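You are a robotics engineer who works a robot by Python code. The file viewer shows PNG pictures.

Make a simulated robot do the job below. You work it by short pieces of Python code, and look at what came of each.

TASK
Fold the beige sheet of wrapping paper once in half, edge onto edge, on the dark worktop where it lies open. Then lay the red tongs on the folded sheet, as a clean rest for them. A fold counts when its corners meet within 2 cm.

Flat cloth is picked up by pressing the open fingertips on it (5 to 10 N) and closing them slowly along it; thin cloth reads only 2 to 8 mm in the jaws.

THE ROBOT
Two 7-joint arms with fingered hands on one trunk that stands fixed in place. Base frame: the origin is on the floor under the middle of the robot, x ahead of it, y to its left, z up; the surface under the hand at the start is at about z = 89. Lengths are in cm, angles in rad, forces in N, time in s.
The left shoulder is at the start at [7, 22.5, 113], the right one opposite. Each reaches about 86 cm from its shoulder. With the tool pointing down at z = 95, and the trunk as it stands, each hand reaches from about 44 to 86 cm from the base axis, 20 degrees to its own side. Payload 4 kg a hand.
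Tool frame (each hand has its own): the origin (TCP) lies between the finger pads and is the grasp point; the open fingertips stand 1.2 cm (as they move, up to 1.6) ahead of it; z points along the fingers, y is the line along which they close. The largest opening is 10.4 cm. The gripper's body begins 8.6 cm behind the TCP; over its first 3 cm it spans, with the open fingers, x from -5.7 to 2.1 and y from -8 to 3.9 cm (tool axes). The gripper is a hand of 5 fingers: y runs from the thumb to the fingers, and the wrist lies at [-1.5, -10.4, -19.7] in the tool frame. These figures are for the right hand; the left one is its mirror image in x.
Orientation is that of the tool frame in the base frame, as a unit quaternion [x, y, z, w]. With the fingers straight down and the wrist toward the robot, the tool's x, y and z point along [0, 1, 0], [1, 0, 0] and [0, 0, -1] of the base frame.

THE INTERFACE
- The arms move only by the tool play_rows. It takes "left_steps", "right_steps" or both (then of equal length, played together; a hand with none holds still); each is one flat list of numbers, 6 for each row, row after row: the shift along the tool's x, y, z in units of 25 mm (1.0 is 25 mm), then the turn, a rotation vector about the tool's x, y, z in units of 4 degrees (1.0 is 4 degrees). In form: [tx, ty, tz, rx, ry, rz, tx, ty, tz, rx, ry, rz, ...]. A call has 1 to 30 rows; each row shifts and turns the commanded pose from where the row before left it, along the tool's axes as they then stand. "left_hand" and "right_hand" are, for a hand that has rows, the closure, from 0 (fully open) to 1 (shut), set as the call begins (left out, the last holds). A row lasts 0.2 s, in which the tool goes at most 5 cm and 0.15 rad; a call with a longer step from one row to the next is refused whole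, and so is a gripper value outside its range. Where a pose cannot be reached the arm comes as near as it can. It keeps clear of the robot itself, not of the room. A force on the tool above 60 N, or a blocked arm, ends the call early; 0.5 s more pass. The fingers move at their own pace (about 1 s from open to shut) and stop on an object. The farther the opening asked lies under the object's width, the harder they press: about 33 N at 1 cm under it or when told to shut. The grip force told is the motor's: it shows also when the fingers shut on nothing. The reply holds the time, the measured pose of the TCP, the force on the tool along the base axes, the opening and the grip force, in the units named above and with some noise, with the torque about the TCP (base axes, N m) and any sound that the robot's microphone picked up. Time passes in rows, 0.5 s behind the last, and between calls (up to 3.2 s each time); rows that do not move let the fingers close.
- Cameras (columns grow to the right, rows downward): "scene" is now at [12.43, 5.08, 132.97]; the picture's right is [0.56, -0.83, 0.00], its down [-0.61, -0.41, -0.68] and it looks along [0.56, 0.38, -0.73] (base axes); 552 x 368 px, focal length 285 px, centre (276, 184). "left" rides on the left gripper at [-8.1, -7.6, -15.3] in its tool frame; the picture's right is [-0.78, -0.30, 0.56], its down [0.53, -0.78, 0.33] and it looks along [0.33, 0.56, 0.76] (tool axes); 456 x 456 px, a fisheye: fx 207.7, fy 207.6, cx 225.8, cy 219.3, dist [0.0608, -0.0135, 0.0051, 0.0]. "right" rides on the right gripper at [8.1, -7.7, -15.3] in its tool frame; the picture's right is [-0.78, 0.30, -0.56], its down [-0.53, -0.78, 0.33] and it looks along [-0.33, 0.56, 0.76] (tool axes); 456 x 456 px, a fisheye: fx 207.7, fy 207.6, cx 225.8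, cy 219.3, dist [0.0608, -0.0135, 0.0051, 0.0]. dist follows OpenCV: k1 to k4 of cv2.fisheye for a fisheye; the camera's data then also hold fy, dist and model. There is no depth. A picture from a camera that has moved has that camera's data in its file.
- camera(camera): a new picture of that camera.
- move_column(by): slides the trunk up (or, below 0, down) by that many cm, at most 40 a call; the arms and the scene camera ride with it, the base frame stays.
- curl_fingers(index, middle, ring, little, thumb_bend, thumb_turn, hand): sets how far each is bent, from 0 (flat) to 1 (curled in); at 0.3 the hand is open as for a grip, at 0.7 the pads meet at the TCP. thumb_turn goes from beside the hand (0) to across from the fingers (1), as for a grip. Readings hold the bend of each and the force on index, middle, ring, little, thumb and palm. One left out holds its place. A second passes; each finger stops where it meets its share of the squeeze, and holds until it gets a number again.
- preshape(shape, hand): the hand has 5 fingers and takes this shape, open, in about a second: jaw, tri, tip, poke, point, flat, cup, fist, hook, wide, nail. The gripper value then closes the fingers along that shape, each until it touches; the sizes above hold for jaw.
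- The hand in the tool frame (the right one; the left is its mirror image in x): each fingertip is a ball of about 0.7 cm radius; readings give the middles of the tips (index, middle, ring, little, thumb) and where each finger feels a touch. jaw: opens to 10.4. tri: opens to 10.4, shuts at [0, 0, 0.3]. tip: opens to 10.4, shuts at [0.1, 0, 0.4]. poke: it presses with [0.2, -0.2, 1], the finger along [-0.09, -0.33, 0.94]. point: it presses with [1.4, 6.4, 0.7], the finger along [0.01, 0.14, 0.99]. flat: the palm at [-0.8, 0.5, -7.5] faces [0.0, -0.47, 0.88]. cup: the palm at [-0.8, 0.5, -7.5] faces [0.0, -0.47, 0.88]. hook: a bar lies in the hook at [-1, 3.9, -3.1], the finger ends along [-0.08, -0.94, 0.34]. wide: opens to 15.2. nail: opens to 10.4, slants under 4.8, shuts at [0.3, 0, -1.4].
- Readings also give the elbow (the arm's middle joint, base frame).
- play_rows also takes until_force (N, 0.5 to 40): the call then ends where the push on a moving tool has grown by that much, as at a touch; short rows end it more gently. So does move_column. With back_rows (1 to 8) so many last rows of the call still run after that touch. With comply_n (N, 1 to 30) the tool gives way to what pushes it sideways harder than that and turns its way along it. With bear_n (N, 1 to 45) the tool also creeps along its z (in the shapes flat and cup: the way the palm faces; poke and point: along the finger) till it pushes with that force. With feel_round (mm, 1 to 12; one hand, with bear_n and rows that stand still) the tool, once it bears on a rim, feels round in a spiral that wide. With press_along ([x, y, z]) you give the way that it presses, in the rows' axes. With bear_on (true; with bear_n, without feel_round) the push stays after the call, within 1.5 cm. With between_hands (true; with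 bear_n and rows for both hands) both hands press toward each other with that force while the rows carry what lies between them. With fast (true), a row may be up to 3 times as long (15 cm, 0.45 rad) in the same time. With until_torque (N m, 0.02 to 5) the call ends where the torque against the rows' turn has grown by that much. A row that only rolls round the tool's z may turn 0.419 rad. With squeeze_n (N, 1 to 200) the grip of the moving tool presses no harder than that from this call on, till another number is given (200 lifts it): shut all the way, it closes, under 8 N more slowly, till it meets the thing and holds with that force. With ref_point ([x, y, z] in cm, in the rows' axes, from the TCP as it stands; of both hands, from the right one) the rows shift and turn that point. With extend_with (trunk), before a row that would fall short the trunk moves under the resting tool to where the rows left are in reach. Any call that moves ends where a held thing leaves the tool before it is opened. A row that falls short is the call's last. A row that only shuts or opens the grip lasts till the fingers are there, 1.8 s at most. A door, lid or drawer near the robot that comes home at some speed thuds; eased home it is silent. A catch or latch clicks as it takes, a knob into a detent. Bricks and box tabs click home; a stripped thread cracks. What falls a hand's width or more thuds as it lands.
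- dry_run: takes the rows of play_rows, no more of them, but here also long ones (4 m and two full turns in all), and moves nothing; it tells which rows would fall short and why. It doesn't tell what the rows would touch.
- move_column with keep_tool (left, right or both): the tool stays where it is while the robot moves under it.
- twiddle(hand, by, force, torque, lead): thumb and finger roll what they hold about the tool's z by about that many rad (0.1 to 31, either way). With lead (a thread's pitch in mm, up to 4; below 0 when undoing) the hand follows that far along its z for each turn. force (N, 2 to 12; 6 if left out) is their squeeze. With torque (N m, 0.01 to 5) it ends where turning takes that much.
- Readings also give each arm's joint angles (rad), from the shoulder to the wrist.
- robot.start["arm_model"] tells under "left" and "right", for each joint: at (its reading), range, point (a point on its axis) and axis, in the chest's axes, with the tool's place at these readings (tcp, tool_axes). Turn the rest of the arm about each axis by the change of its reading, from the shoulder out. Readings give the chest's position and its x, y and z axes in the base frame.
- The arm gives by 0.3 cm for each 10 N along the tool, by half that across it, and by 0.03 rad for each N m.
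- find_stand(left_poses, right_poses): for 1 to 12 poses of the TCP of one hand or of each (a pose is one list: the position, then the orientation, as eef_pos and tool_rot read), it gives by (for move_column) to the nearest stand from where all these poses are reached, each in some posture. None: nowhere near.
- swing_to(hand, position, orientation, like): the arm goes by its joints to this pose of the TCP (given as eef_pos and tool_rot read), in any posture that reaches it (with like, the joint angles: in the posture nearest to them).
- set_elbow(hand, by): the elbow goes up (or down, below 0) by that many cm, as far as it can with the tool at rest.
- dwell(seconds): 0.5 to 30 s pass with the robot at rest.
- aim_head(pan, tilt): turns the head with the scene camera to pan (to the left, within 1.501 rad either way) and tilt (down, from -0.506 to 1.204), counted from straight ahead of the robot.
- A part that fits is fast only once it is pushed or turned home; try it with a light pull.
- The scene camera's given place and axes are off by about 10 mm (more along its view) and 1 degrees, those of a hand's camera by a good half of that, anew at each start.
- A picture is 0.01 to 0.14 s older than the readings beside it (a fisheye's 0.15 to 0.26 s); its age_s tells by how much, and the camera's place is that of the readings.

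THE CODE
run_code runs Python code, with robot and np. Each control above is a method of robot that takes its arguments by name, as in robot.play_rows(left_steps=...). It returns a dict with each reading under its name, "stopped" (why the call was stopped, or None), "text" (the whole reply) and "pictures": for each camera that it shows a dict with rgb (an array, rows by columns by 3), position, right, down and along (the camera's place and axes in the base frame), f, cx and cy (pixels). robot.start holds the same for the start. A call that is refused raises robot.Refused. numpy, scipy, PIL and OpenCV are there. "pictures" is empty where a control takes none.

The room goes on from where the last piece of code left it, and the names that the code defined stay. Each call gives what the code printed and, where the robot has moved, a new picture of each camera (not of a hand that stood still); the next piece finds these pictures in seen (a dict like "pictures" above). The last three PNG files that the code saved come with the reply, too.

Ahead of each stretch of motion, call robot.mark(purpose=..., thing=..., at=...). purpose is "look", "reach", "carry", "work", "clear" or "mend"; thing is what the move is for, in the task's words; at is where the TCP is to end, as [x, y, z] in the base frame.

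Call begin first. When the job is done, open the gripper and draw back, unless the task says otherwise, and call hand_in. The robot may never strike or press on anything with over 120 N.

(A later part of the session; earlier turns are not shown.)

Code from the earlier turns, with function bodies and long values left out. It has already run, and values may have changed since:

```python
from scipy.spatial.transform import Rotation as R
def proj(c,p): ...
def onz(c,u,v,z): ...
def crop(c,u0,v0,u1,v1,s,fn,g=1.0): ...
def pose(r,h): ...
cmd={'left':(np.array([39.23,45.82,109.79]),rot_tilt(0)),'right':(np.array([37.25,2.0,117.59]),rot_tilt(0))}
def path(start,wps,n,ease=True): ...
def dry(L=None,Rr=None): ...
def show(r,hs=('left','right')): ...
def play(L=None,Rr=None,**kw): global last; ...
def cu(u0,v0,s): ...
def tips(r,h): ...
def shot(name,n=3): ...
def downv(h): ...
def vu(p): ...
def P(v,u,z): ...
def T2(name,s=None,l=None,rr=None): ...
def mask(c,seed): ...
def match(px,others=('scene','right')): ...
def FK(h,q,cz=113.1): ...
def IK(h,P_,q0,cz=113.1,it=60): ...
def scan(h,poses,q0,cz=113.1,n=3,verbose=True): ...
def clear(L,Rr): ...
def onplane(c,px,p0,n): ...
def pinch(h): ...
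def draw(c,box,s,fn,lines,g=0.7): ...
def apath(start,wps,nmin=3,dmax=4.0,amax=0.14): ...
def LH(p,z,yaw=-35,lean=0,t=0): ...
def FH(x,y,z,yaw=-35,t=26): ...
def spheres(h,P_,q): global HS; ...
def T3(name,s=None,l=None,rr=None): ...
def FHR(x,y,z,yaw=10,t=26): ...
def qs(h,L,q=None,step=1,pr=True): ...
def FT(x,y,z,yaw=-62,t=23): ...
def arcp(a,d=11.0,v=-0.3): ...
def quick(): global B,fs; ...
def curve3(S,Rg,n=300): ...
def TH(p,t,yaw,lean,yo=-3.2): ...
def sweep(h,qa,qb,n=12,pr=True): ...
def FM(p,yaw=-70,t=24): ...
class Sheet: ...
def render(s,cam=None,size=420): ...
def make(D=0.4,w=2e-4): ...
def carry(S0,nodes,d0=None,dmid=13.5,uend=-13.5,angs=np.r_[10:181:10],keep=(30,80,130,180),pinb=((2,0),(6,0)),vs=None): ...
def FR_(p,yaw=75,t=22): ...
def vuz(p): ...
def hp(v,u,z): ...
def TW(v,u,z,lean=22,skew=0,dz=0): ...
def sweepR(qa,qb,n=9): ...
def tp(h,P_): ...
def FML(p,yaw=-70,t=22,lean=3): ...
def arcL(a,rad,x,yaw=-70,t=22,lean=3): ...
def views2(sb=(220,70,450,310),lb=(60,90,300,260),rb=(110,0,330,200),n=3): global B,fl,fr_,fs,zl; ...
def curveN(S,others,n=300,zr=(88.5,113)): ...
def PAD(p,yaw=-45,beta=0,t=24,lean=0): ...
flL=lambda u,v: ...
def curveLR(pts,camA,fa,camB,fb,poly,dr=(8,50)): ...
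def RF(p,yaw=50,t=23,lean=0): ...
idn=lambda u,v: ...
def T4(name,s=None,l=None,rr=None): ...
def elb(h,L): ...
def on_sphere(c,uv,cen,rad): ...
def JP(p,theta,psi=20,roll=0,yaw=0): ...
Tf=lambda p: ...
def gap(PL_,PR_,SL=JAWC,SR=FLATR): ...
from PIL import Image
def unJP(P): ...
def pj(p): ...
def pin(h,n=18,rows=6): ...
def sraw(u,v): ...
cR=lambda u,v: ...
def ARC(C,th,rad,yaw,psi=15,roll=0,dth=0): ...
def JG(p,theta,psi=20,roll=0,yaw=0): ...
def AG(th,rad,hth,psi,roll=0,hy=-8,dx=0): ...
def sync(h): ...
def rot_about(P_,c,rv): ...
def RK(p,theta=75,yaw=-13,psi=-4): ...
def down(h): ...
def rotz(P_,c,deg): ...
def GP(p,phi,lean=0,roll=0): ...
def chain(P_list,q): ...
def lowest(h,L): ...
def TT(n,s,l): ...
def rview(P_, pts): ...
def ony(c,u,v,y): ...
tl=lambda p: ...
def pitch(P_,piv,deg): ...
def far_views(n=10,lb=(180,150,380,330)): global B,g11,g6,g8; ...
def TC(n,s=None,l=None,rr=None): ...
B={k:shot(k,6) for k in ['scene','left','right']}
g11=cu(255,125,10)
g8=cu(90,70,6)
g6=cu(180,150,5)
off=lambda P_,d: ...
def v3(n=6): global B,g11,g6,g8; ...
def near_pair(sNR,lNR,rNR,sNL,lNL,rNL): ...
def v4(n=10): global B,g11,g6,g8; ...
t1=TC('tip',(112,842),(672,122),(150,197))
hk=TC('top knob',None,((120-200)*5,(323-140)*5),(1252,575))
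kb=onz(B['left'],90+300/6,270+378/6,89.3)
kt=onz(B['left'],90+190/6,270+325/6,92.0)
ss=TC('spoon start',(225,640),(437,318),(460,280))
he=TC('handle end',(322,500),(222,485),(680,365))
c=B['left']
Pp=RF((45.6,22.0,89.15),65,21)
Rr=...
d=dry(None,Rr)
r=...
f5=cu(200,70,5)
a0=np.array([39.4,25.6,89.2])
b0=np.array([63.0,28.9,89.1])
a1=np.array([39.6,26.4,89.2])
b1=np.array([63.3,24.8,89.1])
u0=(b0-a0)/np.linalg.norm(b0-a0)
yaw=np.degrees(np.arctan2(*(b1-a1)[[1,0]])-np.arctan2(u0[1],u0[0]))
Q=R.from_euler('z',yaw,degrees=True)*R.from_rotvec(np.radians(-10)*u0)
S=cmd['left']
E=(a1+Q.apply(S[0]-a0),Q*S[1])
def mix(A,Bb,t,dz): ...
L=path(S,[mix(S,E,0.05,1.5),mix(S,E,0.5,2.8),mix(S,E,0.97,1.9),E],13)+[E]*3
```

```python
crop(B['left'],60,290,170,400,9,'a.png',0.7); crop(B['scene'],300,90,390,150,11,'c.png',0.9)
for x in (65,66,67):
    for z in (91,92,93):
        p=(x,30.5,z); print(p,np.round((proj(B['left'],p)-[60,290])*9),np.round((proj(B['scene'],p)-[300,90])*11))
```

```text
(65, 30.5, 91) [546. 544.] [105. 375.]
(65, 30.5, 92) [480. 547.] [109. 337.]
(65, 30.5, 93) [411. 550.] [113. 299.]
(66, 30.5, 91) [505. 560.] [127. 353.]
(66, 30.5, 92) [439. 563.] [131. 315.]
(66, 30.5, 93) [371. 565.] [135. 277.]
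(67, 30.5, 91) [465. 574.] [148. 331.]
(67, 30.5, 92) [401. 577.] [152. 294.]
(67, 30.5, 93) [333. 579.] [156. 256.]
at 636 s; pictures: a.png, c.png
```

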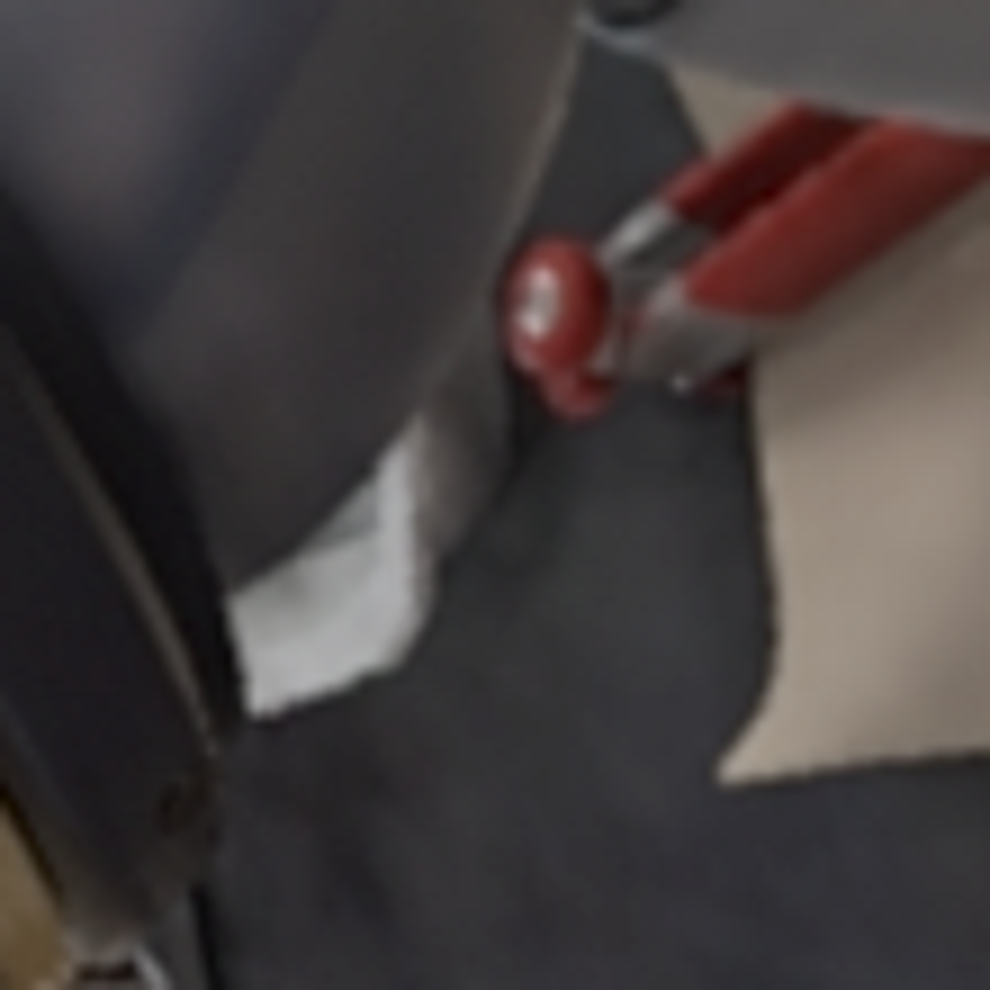

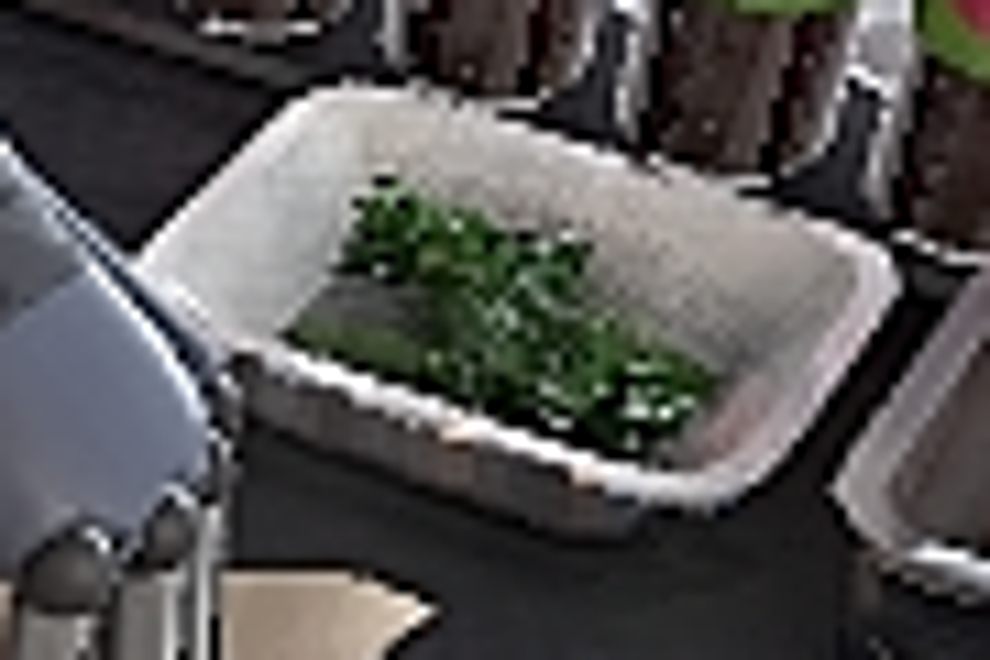

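```python
a1=np.array([38.4,26.4,89.2]); b1=np.array([62.1,24.8,89.1])
E=(a1+Q.apply(S[0]-a0),Q*S[1])
L=path(S,[off(mix(S,E,0.05,1.0),[-0.45,0,0]),off(mix(S,E,0.5,2.5),[-0.5,0,0]),mix(S,E,0.97,1.8),E],14)+[E]*3
Sr=cmd['right']; Er=off(Sr,[-1.5,0,0]); Rr=[Sr]*4+path(Sr,[Er],6); Rr+=[Er]*(len(L)-len(Rr))
rgp=S[1].inv().apply(np.array([65.4,28.6,90.7])-S[0]); print([np.round(P_[0]+P_[1].apply(rgp),1).tolist() for P_ in L[:14:2]])
robot.mark(purpose='carry',thing='red tongs',at=[float(x) for x in E[0]])
if 'short' not in dry(L,Rr):
    r=play(L,Rr); show(r); print(r.get('left_mean force'),r.get('right_mean force'),tips(r,'left'))
    if r['stopped']: cmd['left']=pose(r,'left'); sync('right')
v3(); crop(B['left'],80,130,420,430,4,'a.png',0.75); g6=cu(80,130,4); crop(B['right'],170,80,370,230,6,'b.png',0.8); g8=cu(170,80,6)
```

```text
[[65.3, 28.6, 91.0], [64.9, 28.4, 91.7], [64.7, 27.7, 92.6], [64.5, 26.5, 93.2], [64.5, 24.9, 92.9], [64.5, 24.4, 92.2], [64.5, 24.3, 91.2]]
t 639.6 stopped None
left pos [49.01 25.51 90.78] cmd [49.02 25.38 90.83] roterr deg [0.42 0.03 0.07] F [1.1, 0.6, 0.5] M [-0.04, -0.03, 0.02] w 0.29 gf 28.0
   ff [18.6, 7.5, 0.9, 0.0, 26.8, 0.0] tips [[-0.64, 1.08, 0.5], [1.28, 0.88, 0.43], [2.69, 0.7, -0.12], [4.15, 0.45, -1.32], [-0.41, -1.0, 0.18]] elbow [26.9, 46.24, 101.1]
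right pos [39.4  14.19 83.89] cmd [39.21 14.12 83.5 ] roterr deg [ 0.93 -0.71 -0.23] F [1.8, -0.2, 5.4] M [0.41, -0.16, -0.04] w 0.0 gf 0.0
   ff [0.0, 0.1, 0.0, 0.0, 0.0, 0.0] tips [[1.18, 9.66, -2.45], [-1.14, 10.57, -2.01], [-3.3, 9.74, -2.41], [-5.55, 7.52, -3.69], [4.01, 5.66, -4.62]] elbow [34.31, -32.95, 97.55]
[0.32, 0.15, 0.45] [0.88, -0.9, 5.11] [[48.04 24.6  90.52]
 [49.94 24.25 90.39]
 [51.4  24.09 90.78]
 [53.02 24.07 91.8 ]
 [48.87 26.55 90.48]]
at 640 s; pictures: scene, right, left, c.png, a.png, b.png
```

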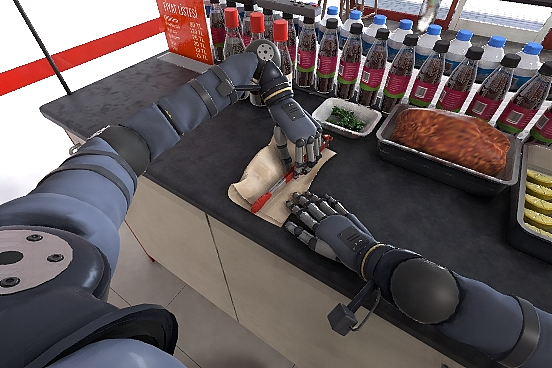

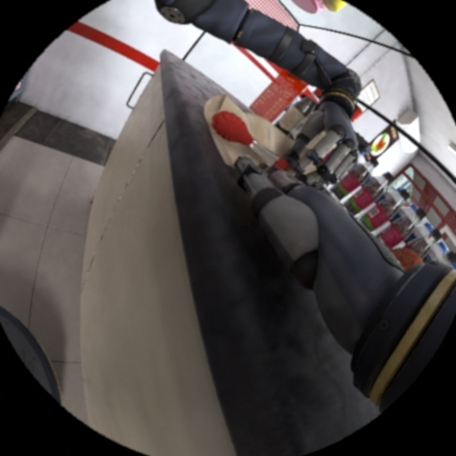

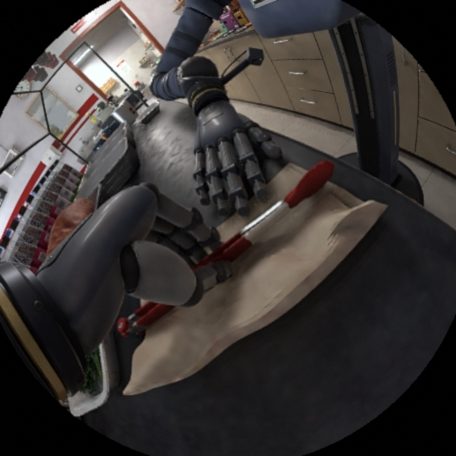

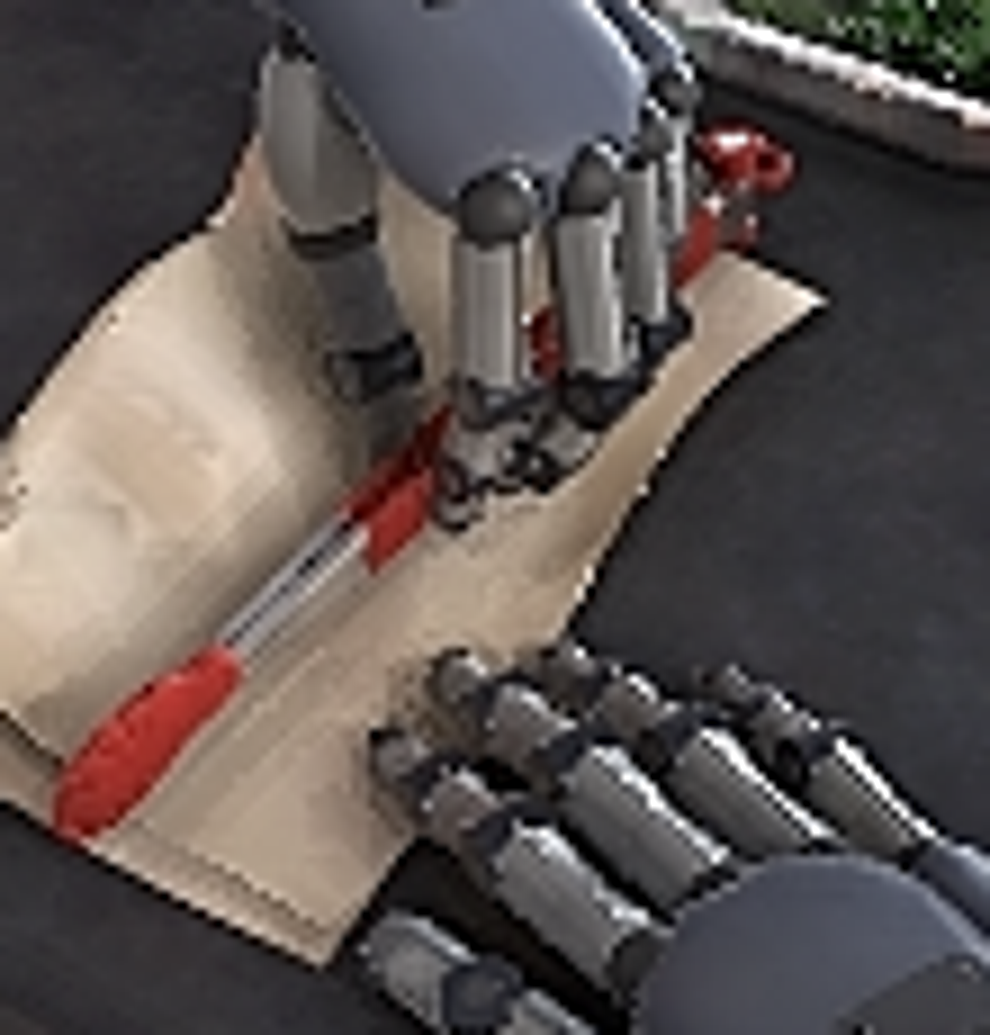

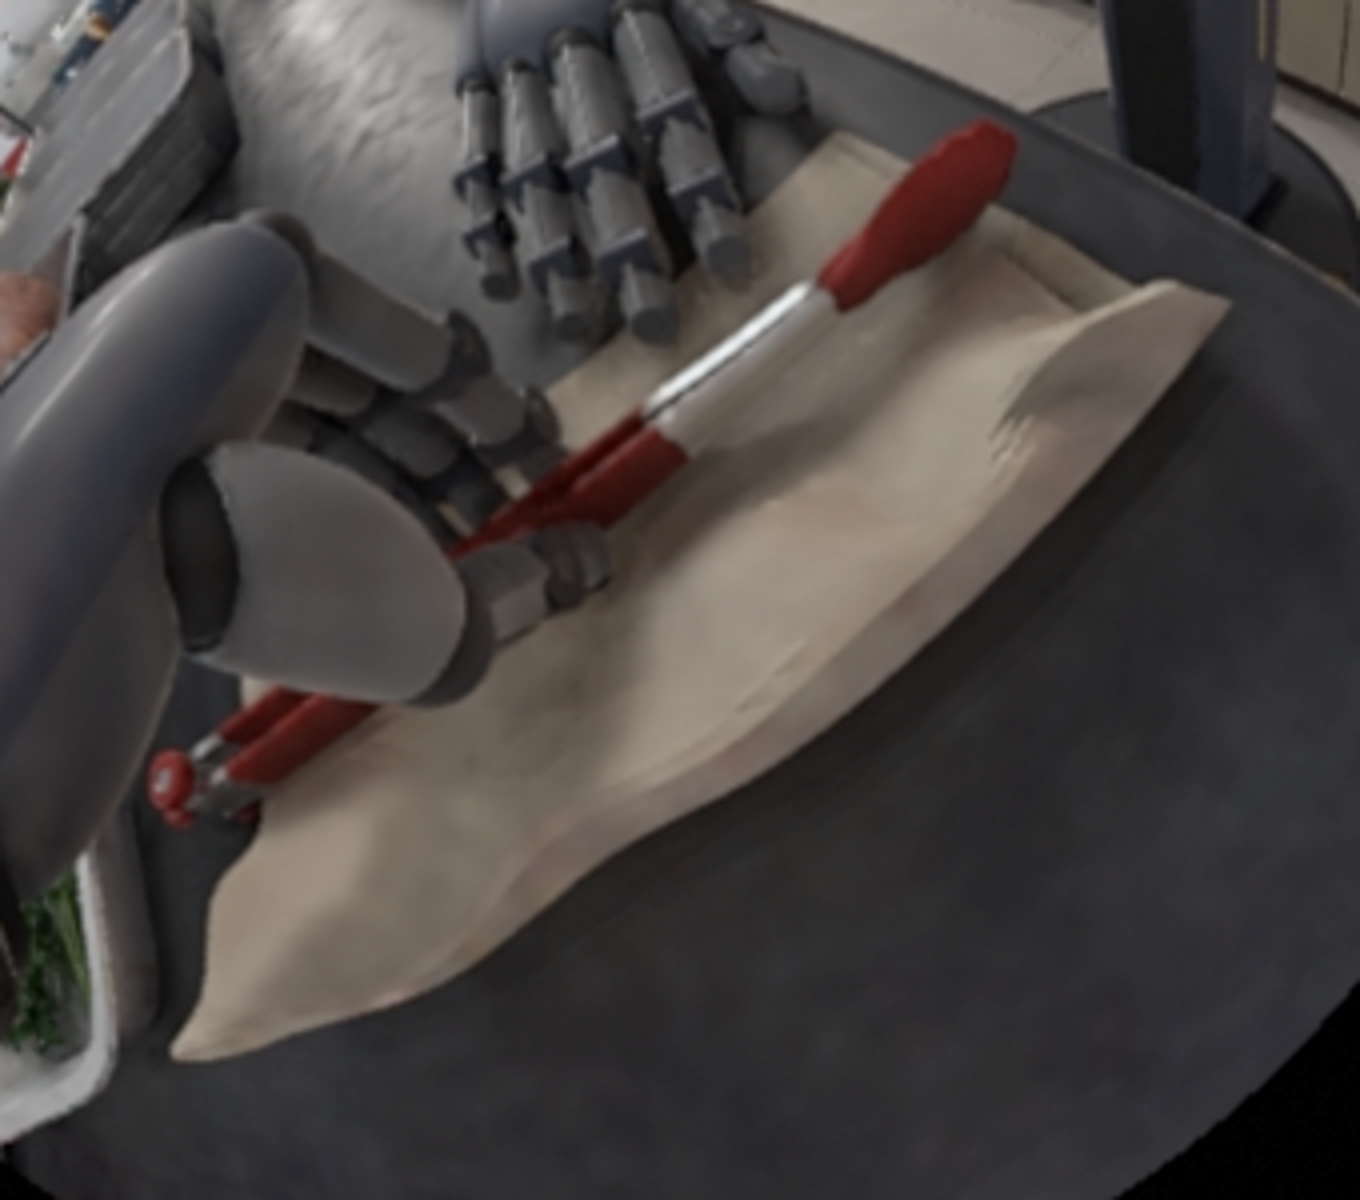

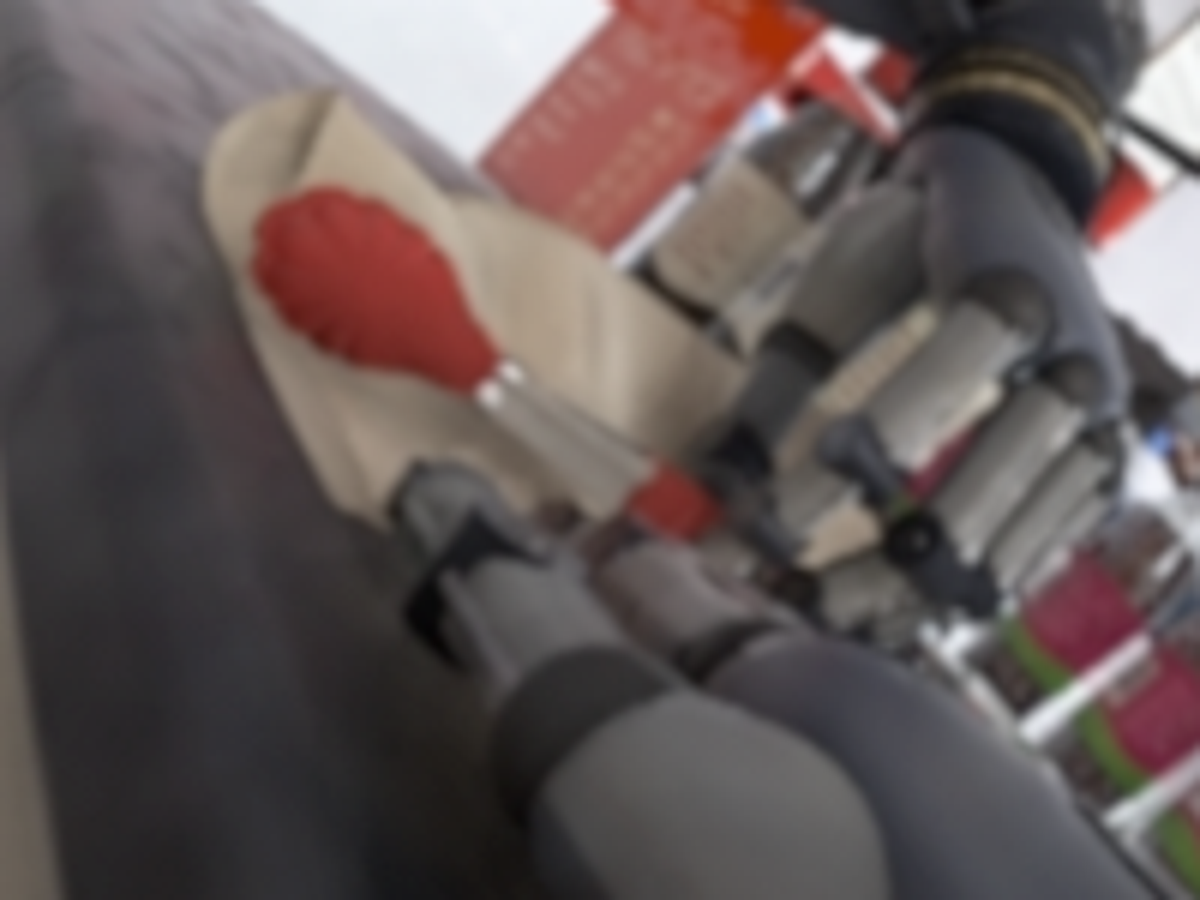

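```python
NR=TC('NR',(320,968),(838,128)); NL=TC('NL',(338,940),(824,146)); print(NL-NR)
for z in (89.2,89.6,90,90.5): print('FL',np.round(onz(B['scene'],*g11(828,302),z),1))
TC('tip',(65,835),(1010,135),(252,255)); TC('top knob',(735,145),(168,780)); print('bottom knob',onz(B['scene'],*g11(735,235),89.3))
TC('near fold',None,(1168,280),(335,90)); TC('far fold',((281-245)*9,(131-120)*9),(172,1057))
c=shot('scene',12); crop(c,305,130,350,180,20,'c.png',1.0); crop(c,255,200,300,235,22,'b.png',1.3)
```

```text
NR [36.73 20.73 89.01] err 0.9
NL [37.45 20.82 89.01] err 0.4
[ 0.73  0.1  -0.  ]
FL [60.8 20.9 89.2]
FL [60.3 20.8 89.6]
FL [59.9 20.6 90. ]
FL [59.3 20.5 90.5]
tip [35.63 26.2  90.43] err 2.2
top knob [61.84 24.51 91.93] err 0.4
bottom knob [61.74 24.08 89.3 ]
near fold [37.77 32.11 92.77] err 1.7
far fold [56.16 33.09 95.29] err 21.5
at 640 s; pictures: c.png, b.png
```

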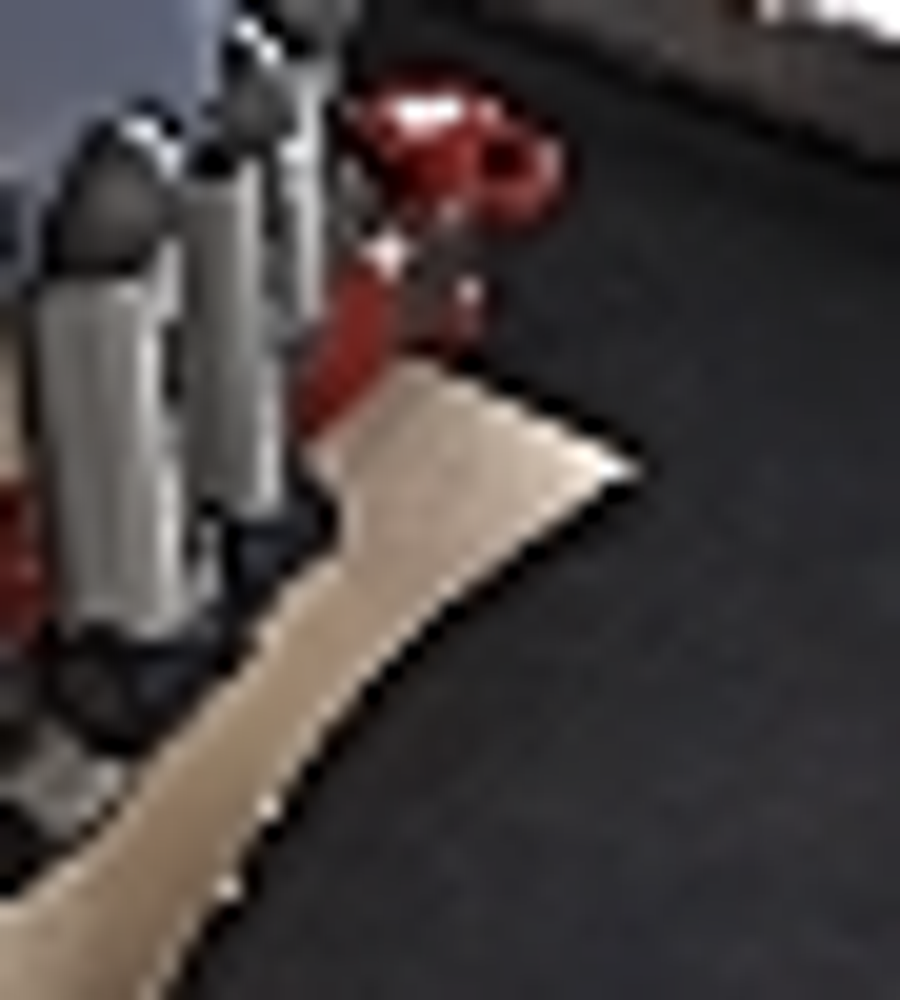

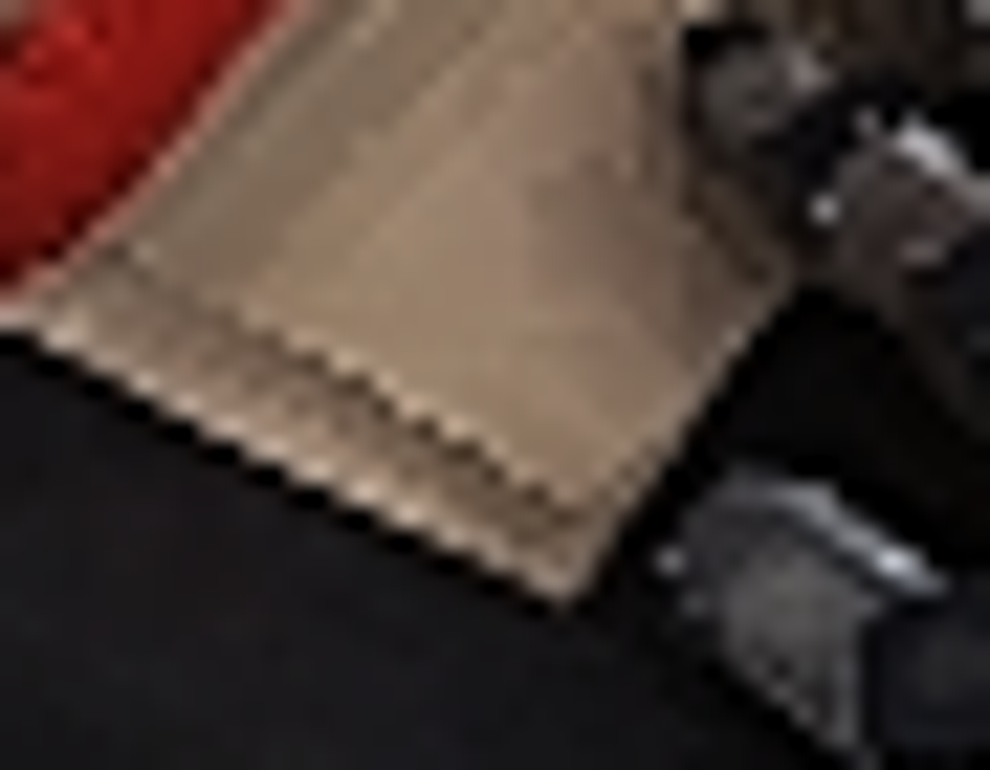

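```python
S=cmd['left']
L=[off(S,[0,0.1,0]),off(S,[0,0.25,0]),off(S,[0,0.35,0]),off(S,[0,0.4,0.02]),off(S,[0,0.4,0.05]),off(S,[0,0.4,0.05])]
U=off(S,[-0.3,0.8,7.0]); L+=path(L[-1],[off(S,[0,0.45,2.5]),U],7)
robot.mark(purpose='clear',thing='red tongs',at=[float(x) for x in U[0]])
if 'short' not in dry(L,None):
    r=play(L,None,left_hand=0.42); show(r)
    if r['stopped']: cmd['left']=pose(r,'left')
v3(); crop(B['left'],80,130,420,430,4,'a.png',0.75); g6=cu(80,130,4); crop(B['right'],170,80,370,230,6,'b.png',0.8); g8=cu(170,80,6)
```

```text
t 643.7 stopped None
left pos [48.75 26.07 97.79] cmd [48.72 26.18 97.83] roterr deg [0.31 0.05 0.07] F [0.6, 1.0, 0.6] M [0.03, 0.02, 0.03] w 5.98 gf 0.0
   ff [0.0, 0.0, 0.0, 0.0, 0.0, 0.0] tips [[-0.59, 3.7, 0.5], [1.17, 3.69, 0.4], [2.73, 3.76, 0.01], [4.24, 3.99, -1.14], [-0.04, -3.8, 0.29]] elbow [27.56, 46.56, 103.77]
right pos [39.37 14.18 83.92] cmd [39.21 14.12 83.5 ] roterr deg [ 0.9  -0.84 -0.14] F [0.0, 0.6, 5.9] M [0.43, -0.22, -0.02] w 0.0 gf 0.0
   ff [0.6, 0.1, 0.1, 0.1, 0.0, 0.0] tips [[1.13, 9.63, -2.48], [-1.08, 10.58, -1.89], [-3.3, 9.74, -2.41], [-5.55, 7.52, -3.69], [4.01, 5.66, -4.62]] elbow [34.2, -32.72, 97.85]
at 644 s; pictures: scene, left, c.png, a.png, b.png
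```

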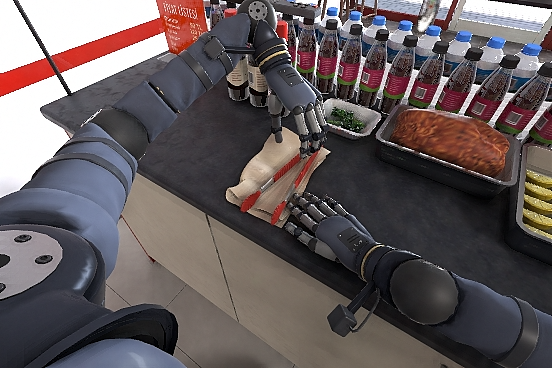

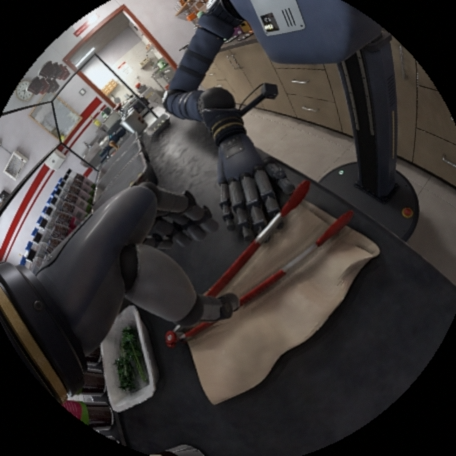

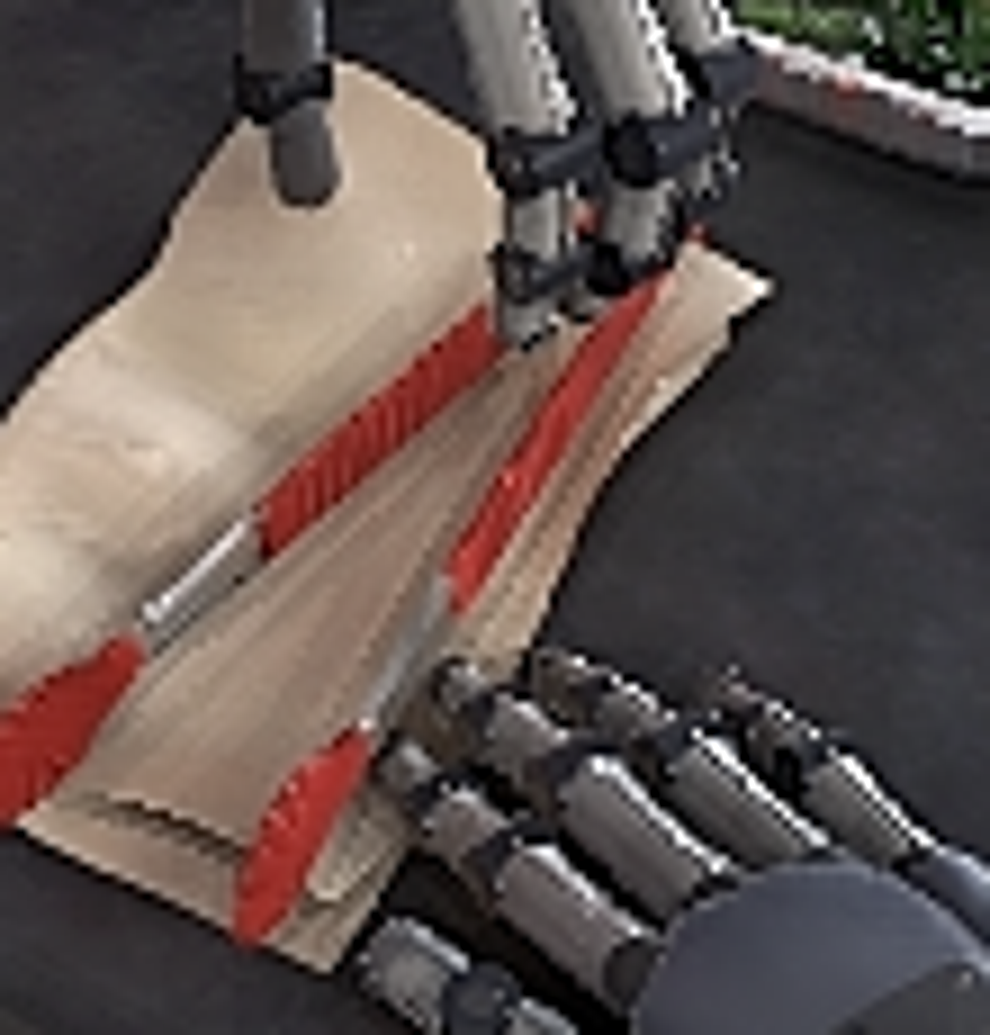

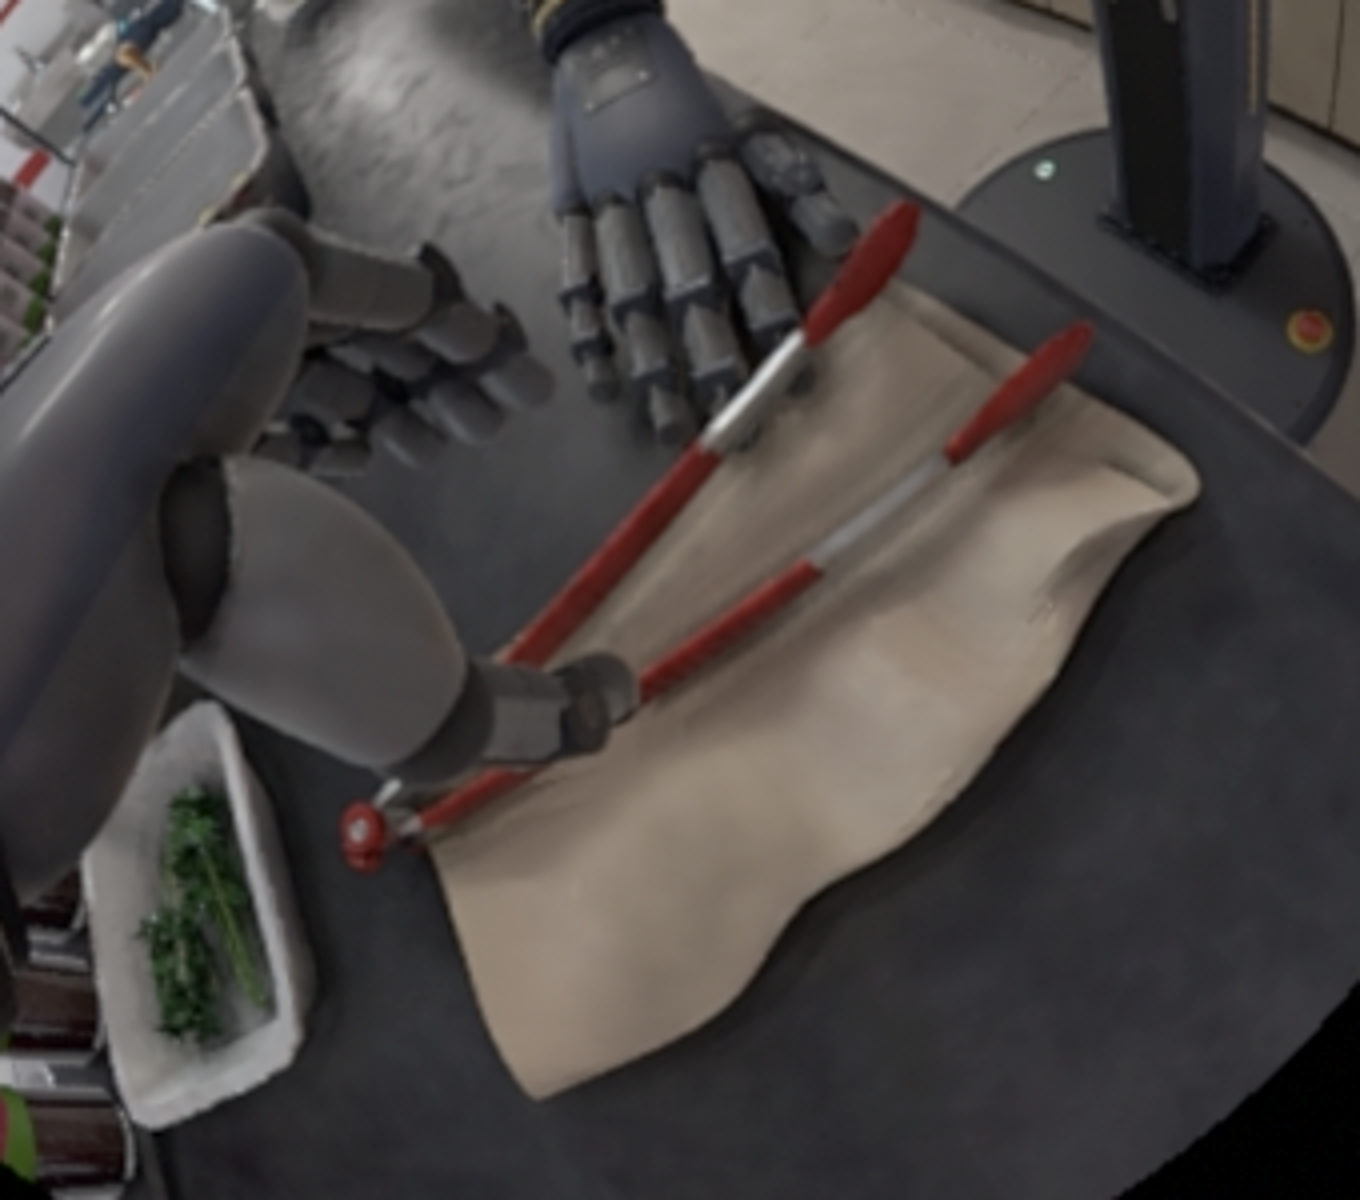

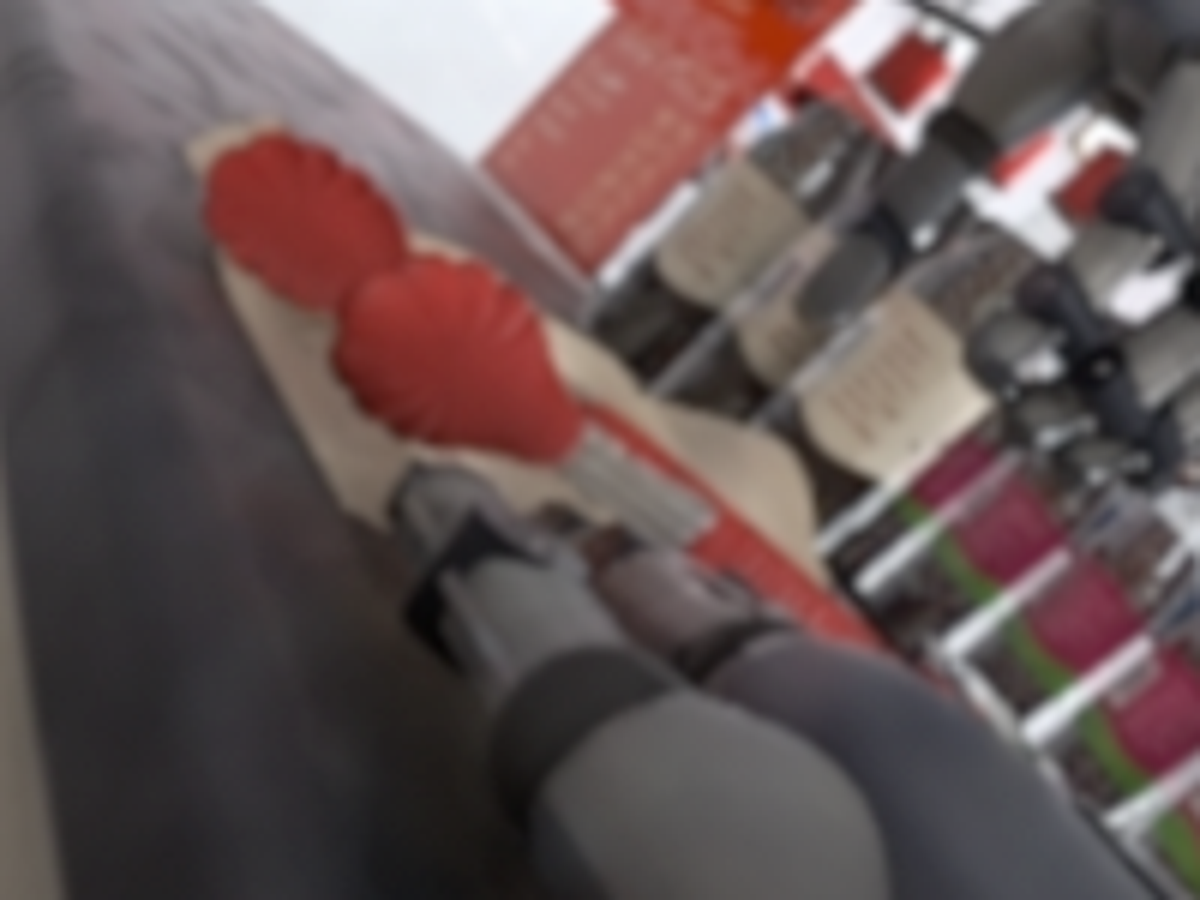

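```python
S=cmd['right']; print(tp('right',S)[1])
Rr=[off(S,[0,0,0.35]),off(S,[0,-0.1,0.65]),off(S,[0,-0.5,0.8]),off(S,[0,-1.0,0.95]),off(S,[0.1,-1.7,1.2]),off(S,[0.3,-2.7,1.7])]
Rw=RF((58.5,10,96),58,20)
Rr+=apath(Rr[-1],[RF((49,14,94),62,21),Rw],8,dmax=3)
robot.mark(purpose='clear',thing='sheet of wrapping paper',at=[float(x) for x in Rw[0]])
d=dry(None,Rr); print(d[:50])
if 'short' not in d:
    r=play(None,Rr); show(r)
v4(); crop(B['left'],140,150,400,420,4,'a.png',0.75); g6=cu(140,150,4)
```

```text
[44.08 22.   89.05]
every row is in reach
right fingertips at the last
t 647.0 stopped None
left pos [48.77 26.15 97.66] cmd [48.72 26.18 97.83] roterr deg [0.33 0.16 0.06] F [-0.2, 0.7, -0.1] M [-0.02, -0.04, 0.01] w 5.98 gf 0.1
   ff [0.0, 0.1, 0.0, 0.0, 0.0, 0.1] tips [[-0.59, 3.7, 0.5], [1.17, 3.69, 0.4], [2.73, 3.76, 0.01], [4.24, 3.99, -1.14], [-0.04, -3.8, 0.29]] elbow [27.56, 46.56, 103.77]
right pos [52.48  2.58 90.55] cmd [52.64  2.69 90.51] roterr deg [ 0.04 -0.27  0.02] F [-1.0, 0.6, 0.1] M [0.03, -0.03, 0.0] w 9.6 gf 0.1
   ff [0.0, 0.0, 0.0, 0.0, 0.0, 0.0] tips [[1.12, 9.55, -2.51], [-1.14, 10.61, -2.04], [-3.3, 9.74, -2.41], [-5.55, 7.52, -3.69], [4.01, 5.66, -4.62]] elbow [33.72, -41.1, 108.68]
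at 647 s; pictures: scene, right, c.png, b.png, a.png
```

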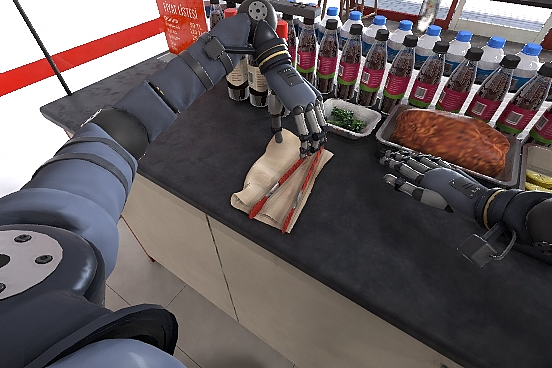

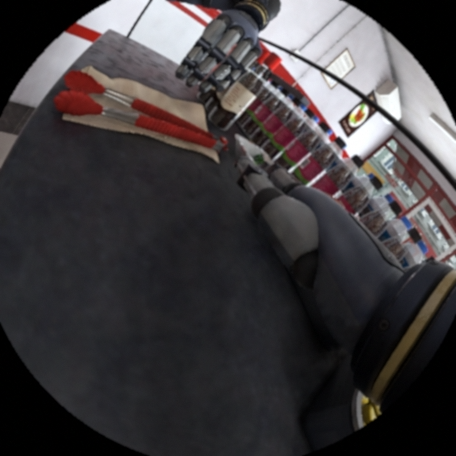

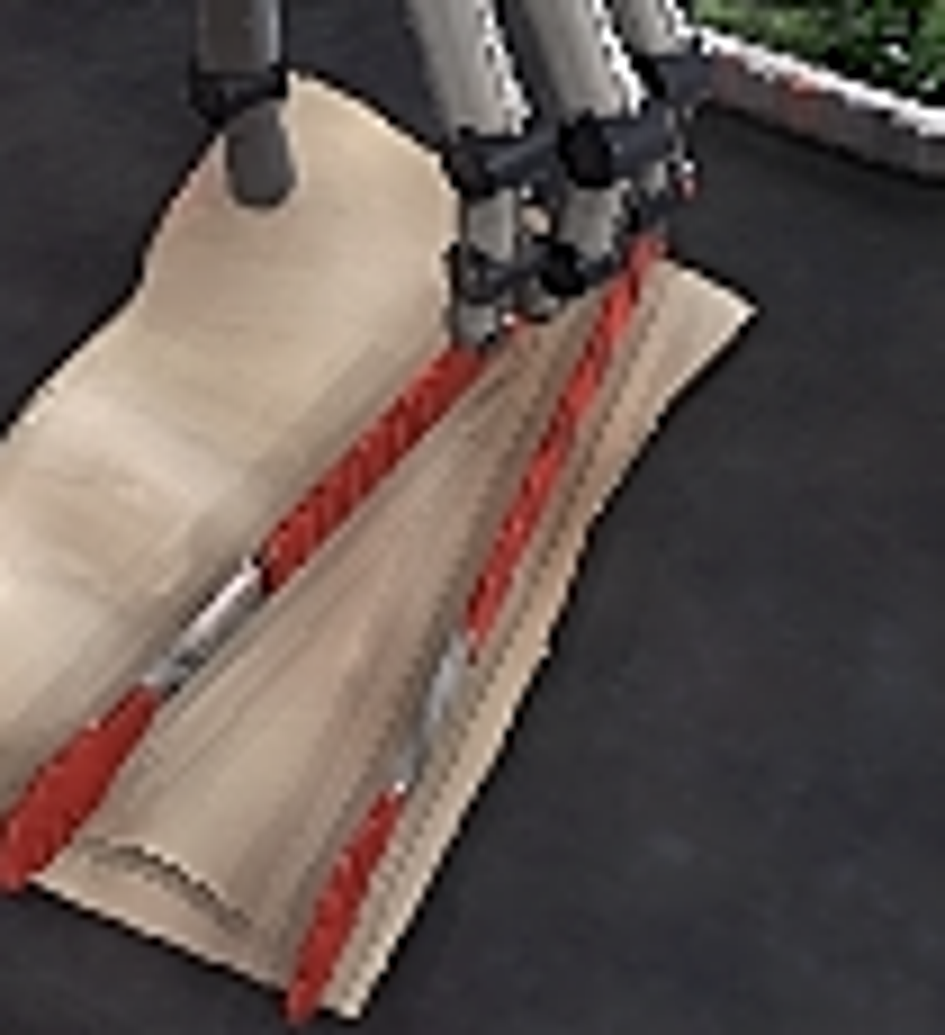

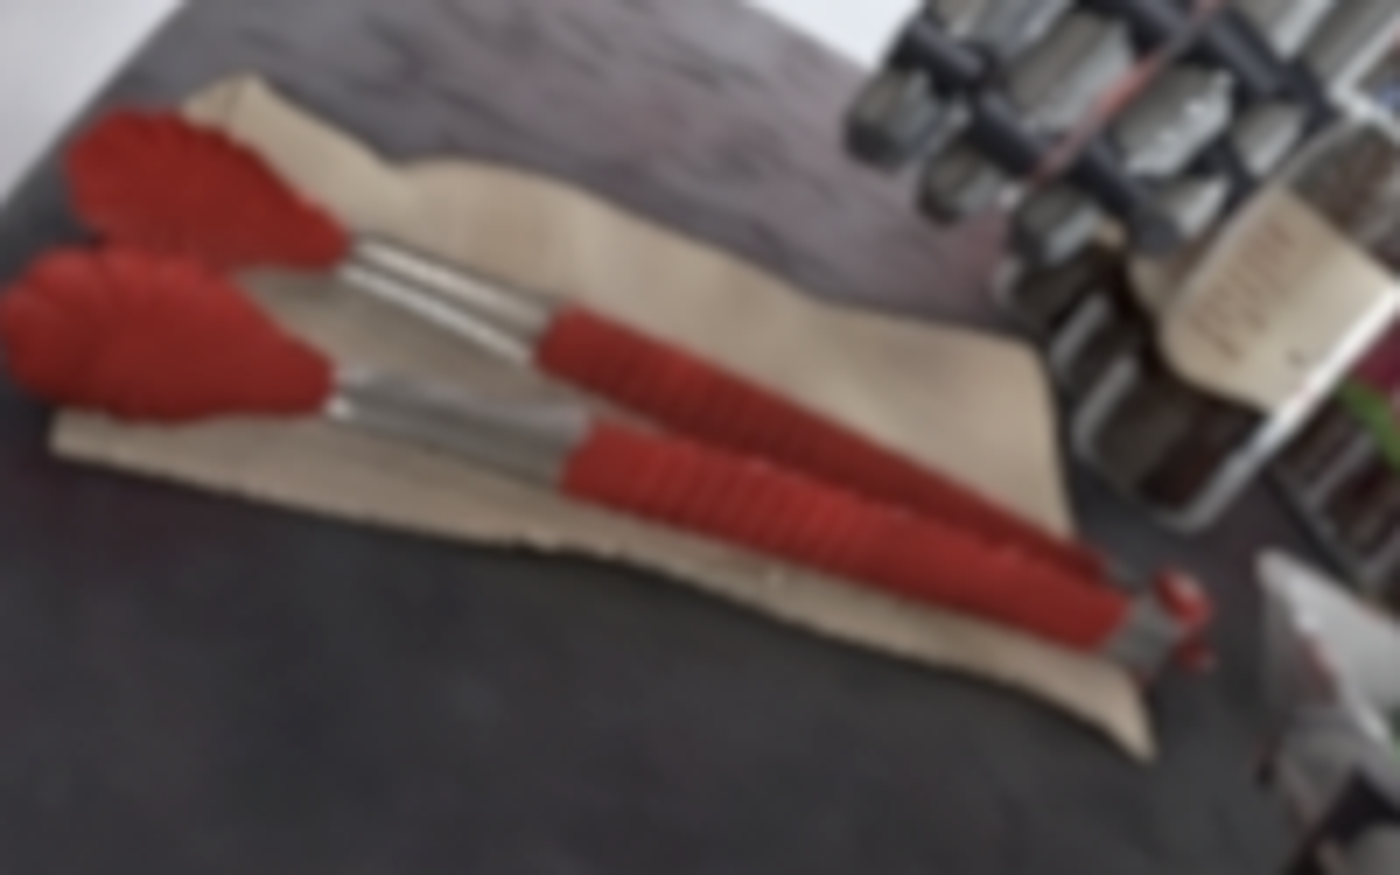

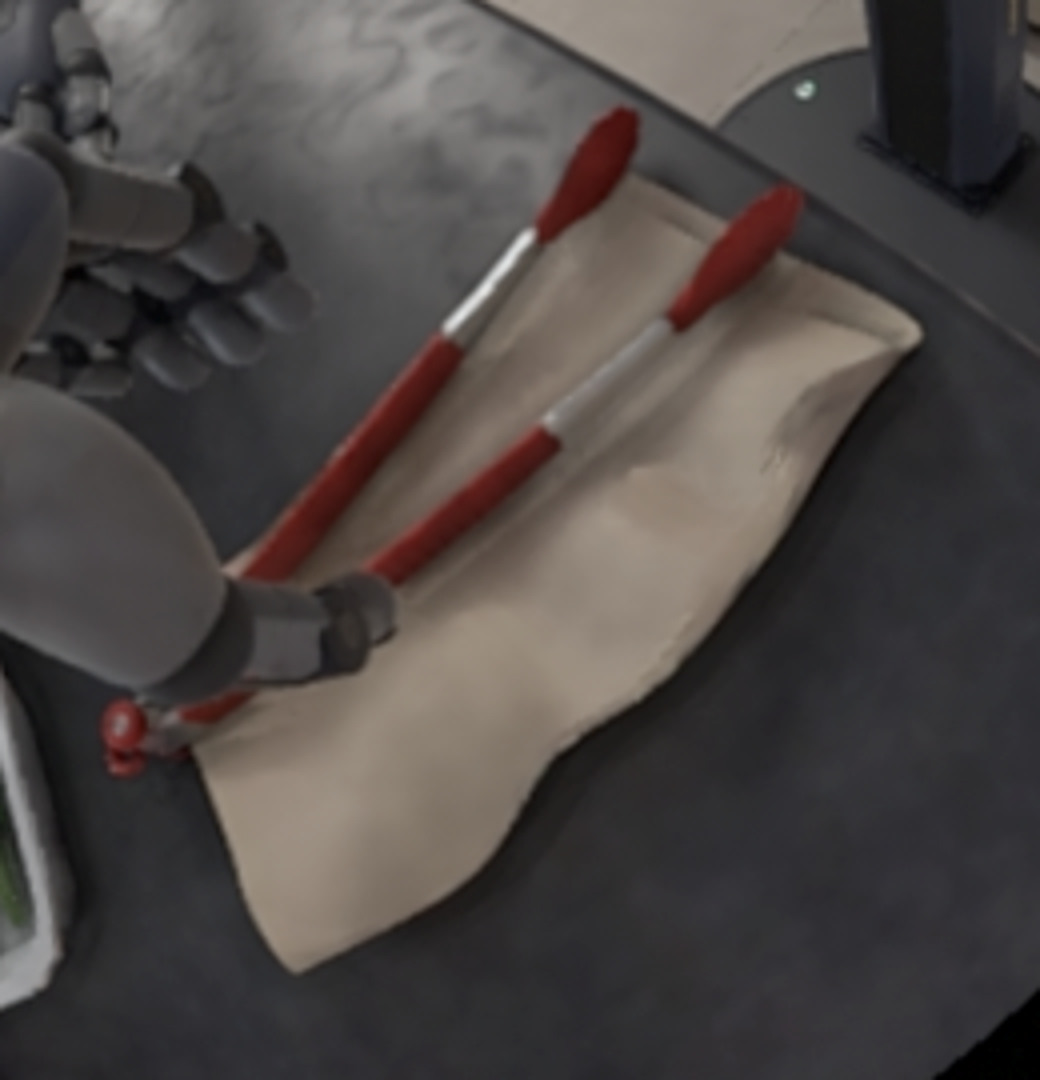

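```python
B={k:shot(k,16) for k in ['scene','left','right']}
def enh(c,box,s,fn,lo=None,hi=None):
    u0,v0,u1,v1=box; a=c['rgb'][v0:v1,u0:u1].astype(np.float32); g=a.mean(2)
    lo=np.percentile(g,2) if lo is None else lo; hi=np.percentile(g,99.5) if hi is None else hi
    a=np.clip((a-lo)/(hi-lo),0,1)*255
    Image.fromarray(a.astype(np.uint8)).resize(((u1-u0)*s,(v1-v0)*s),Image.BICUBIC).save(fn); return cu(u0,v0,s)
g11=enh(B['scene'],(305,135,345,180),22,'c.png',30,220)
g8=enh(B['right'],(170,125,235,172),18,'b.png',20,170)
g6=enh(B['scene'],(265,205,305,240),24,'a.png',90,215)
```

```text
at 647 s; pictures: c.png, b.png, a.png
```

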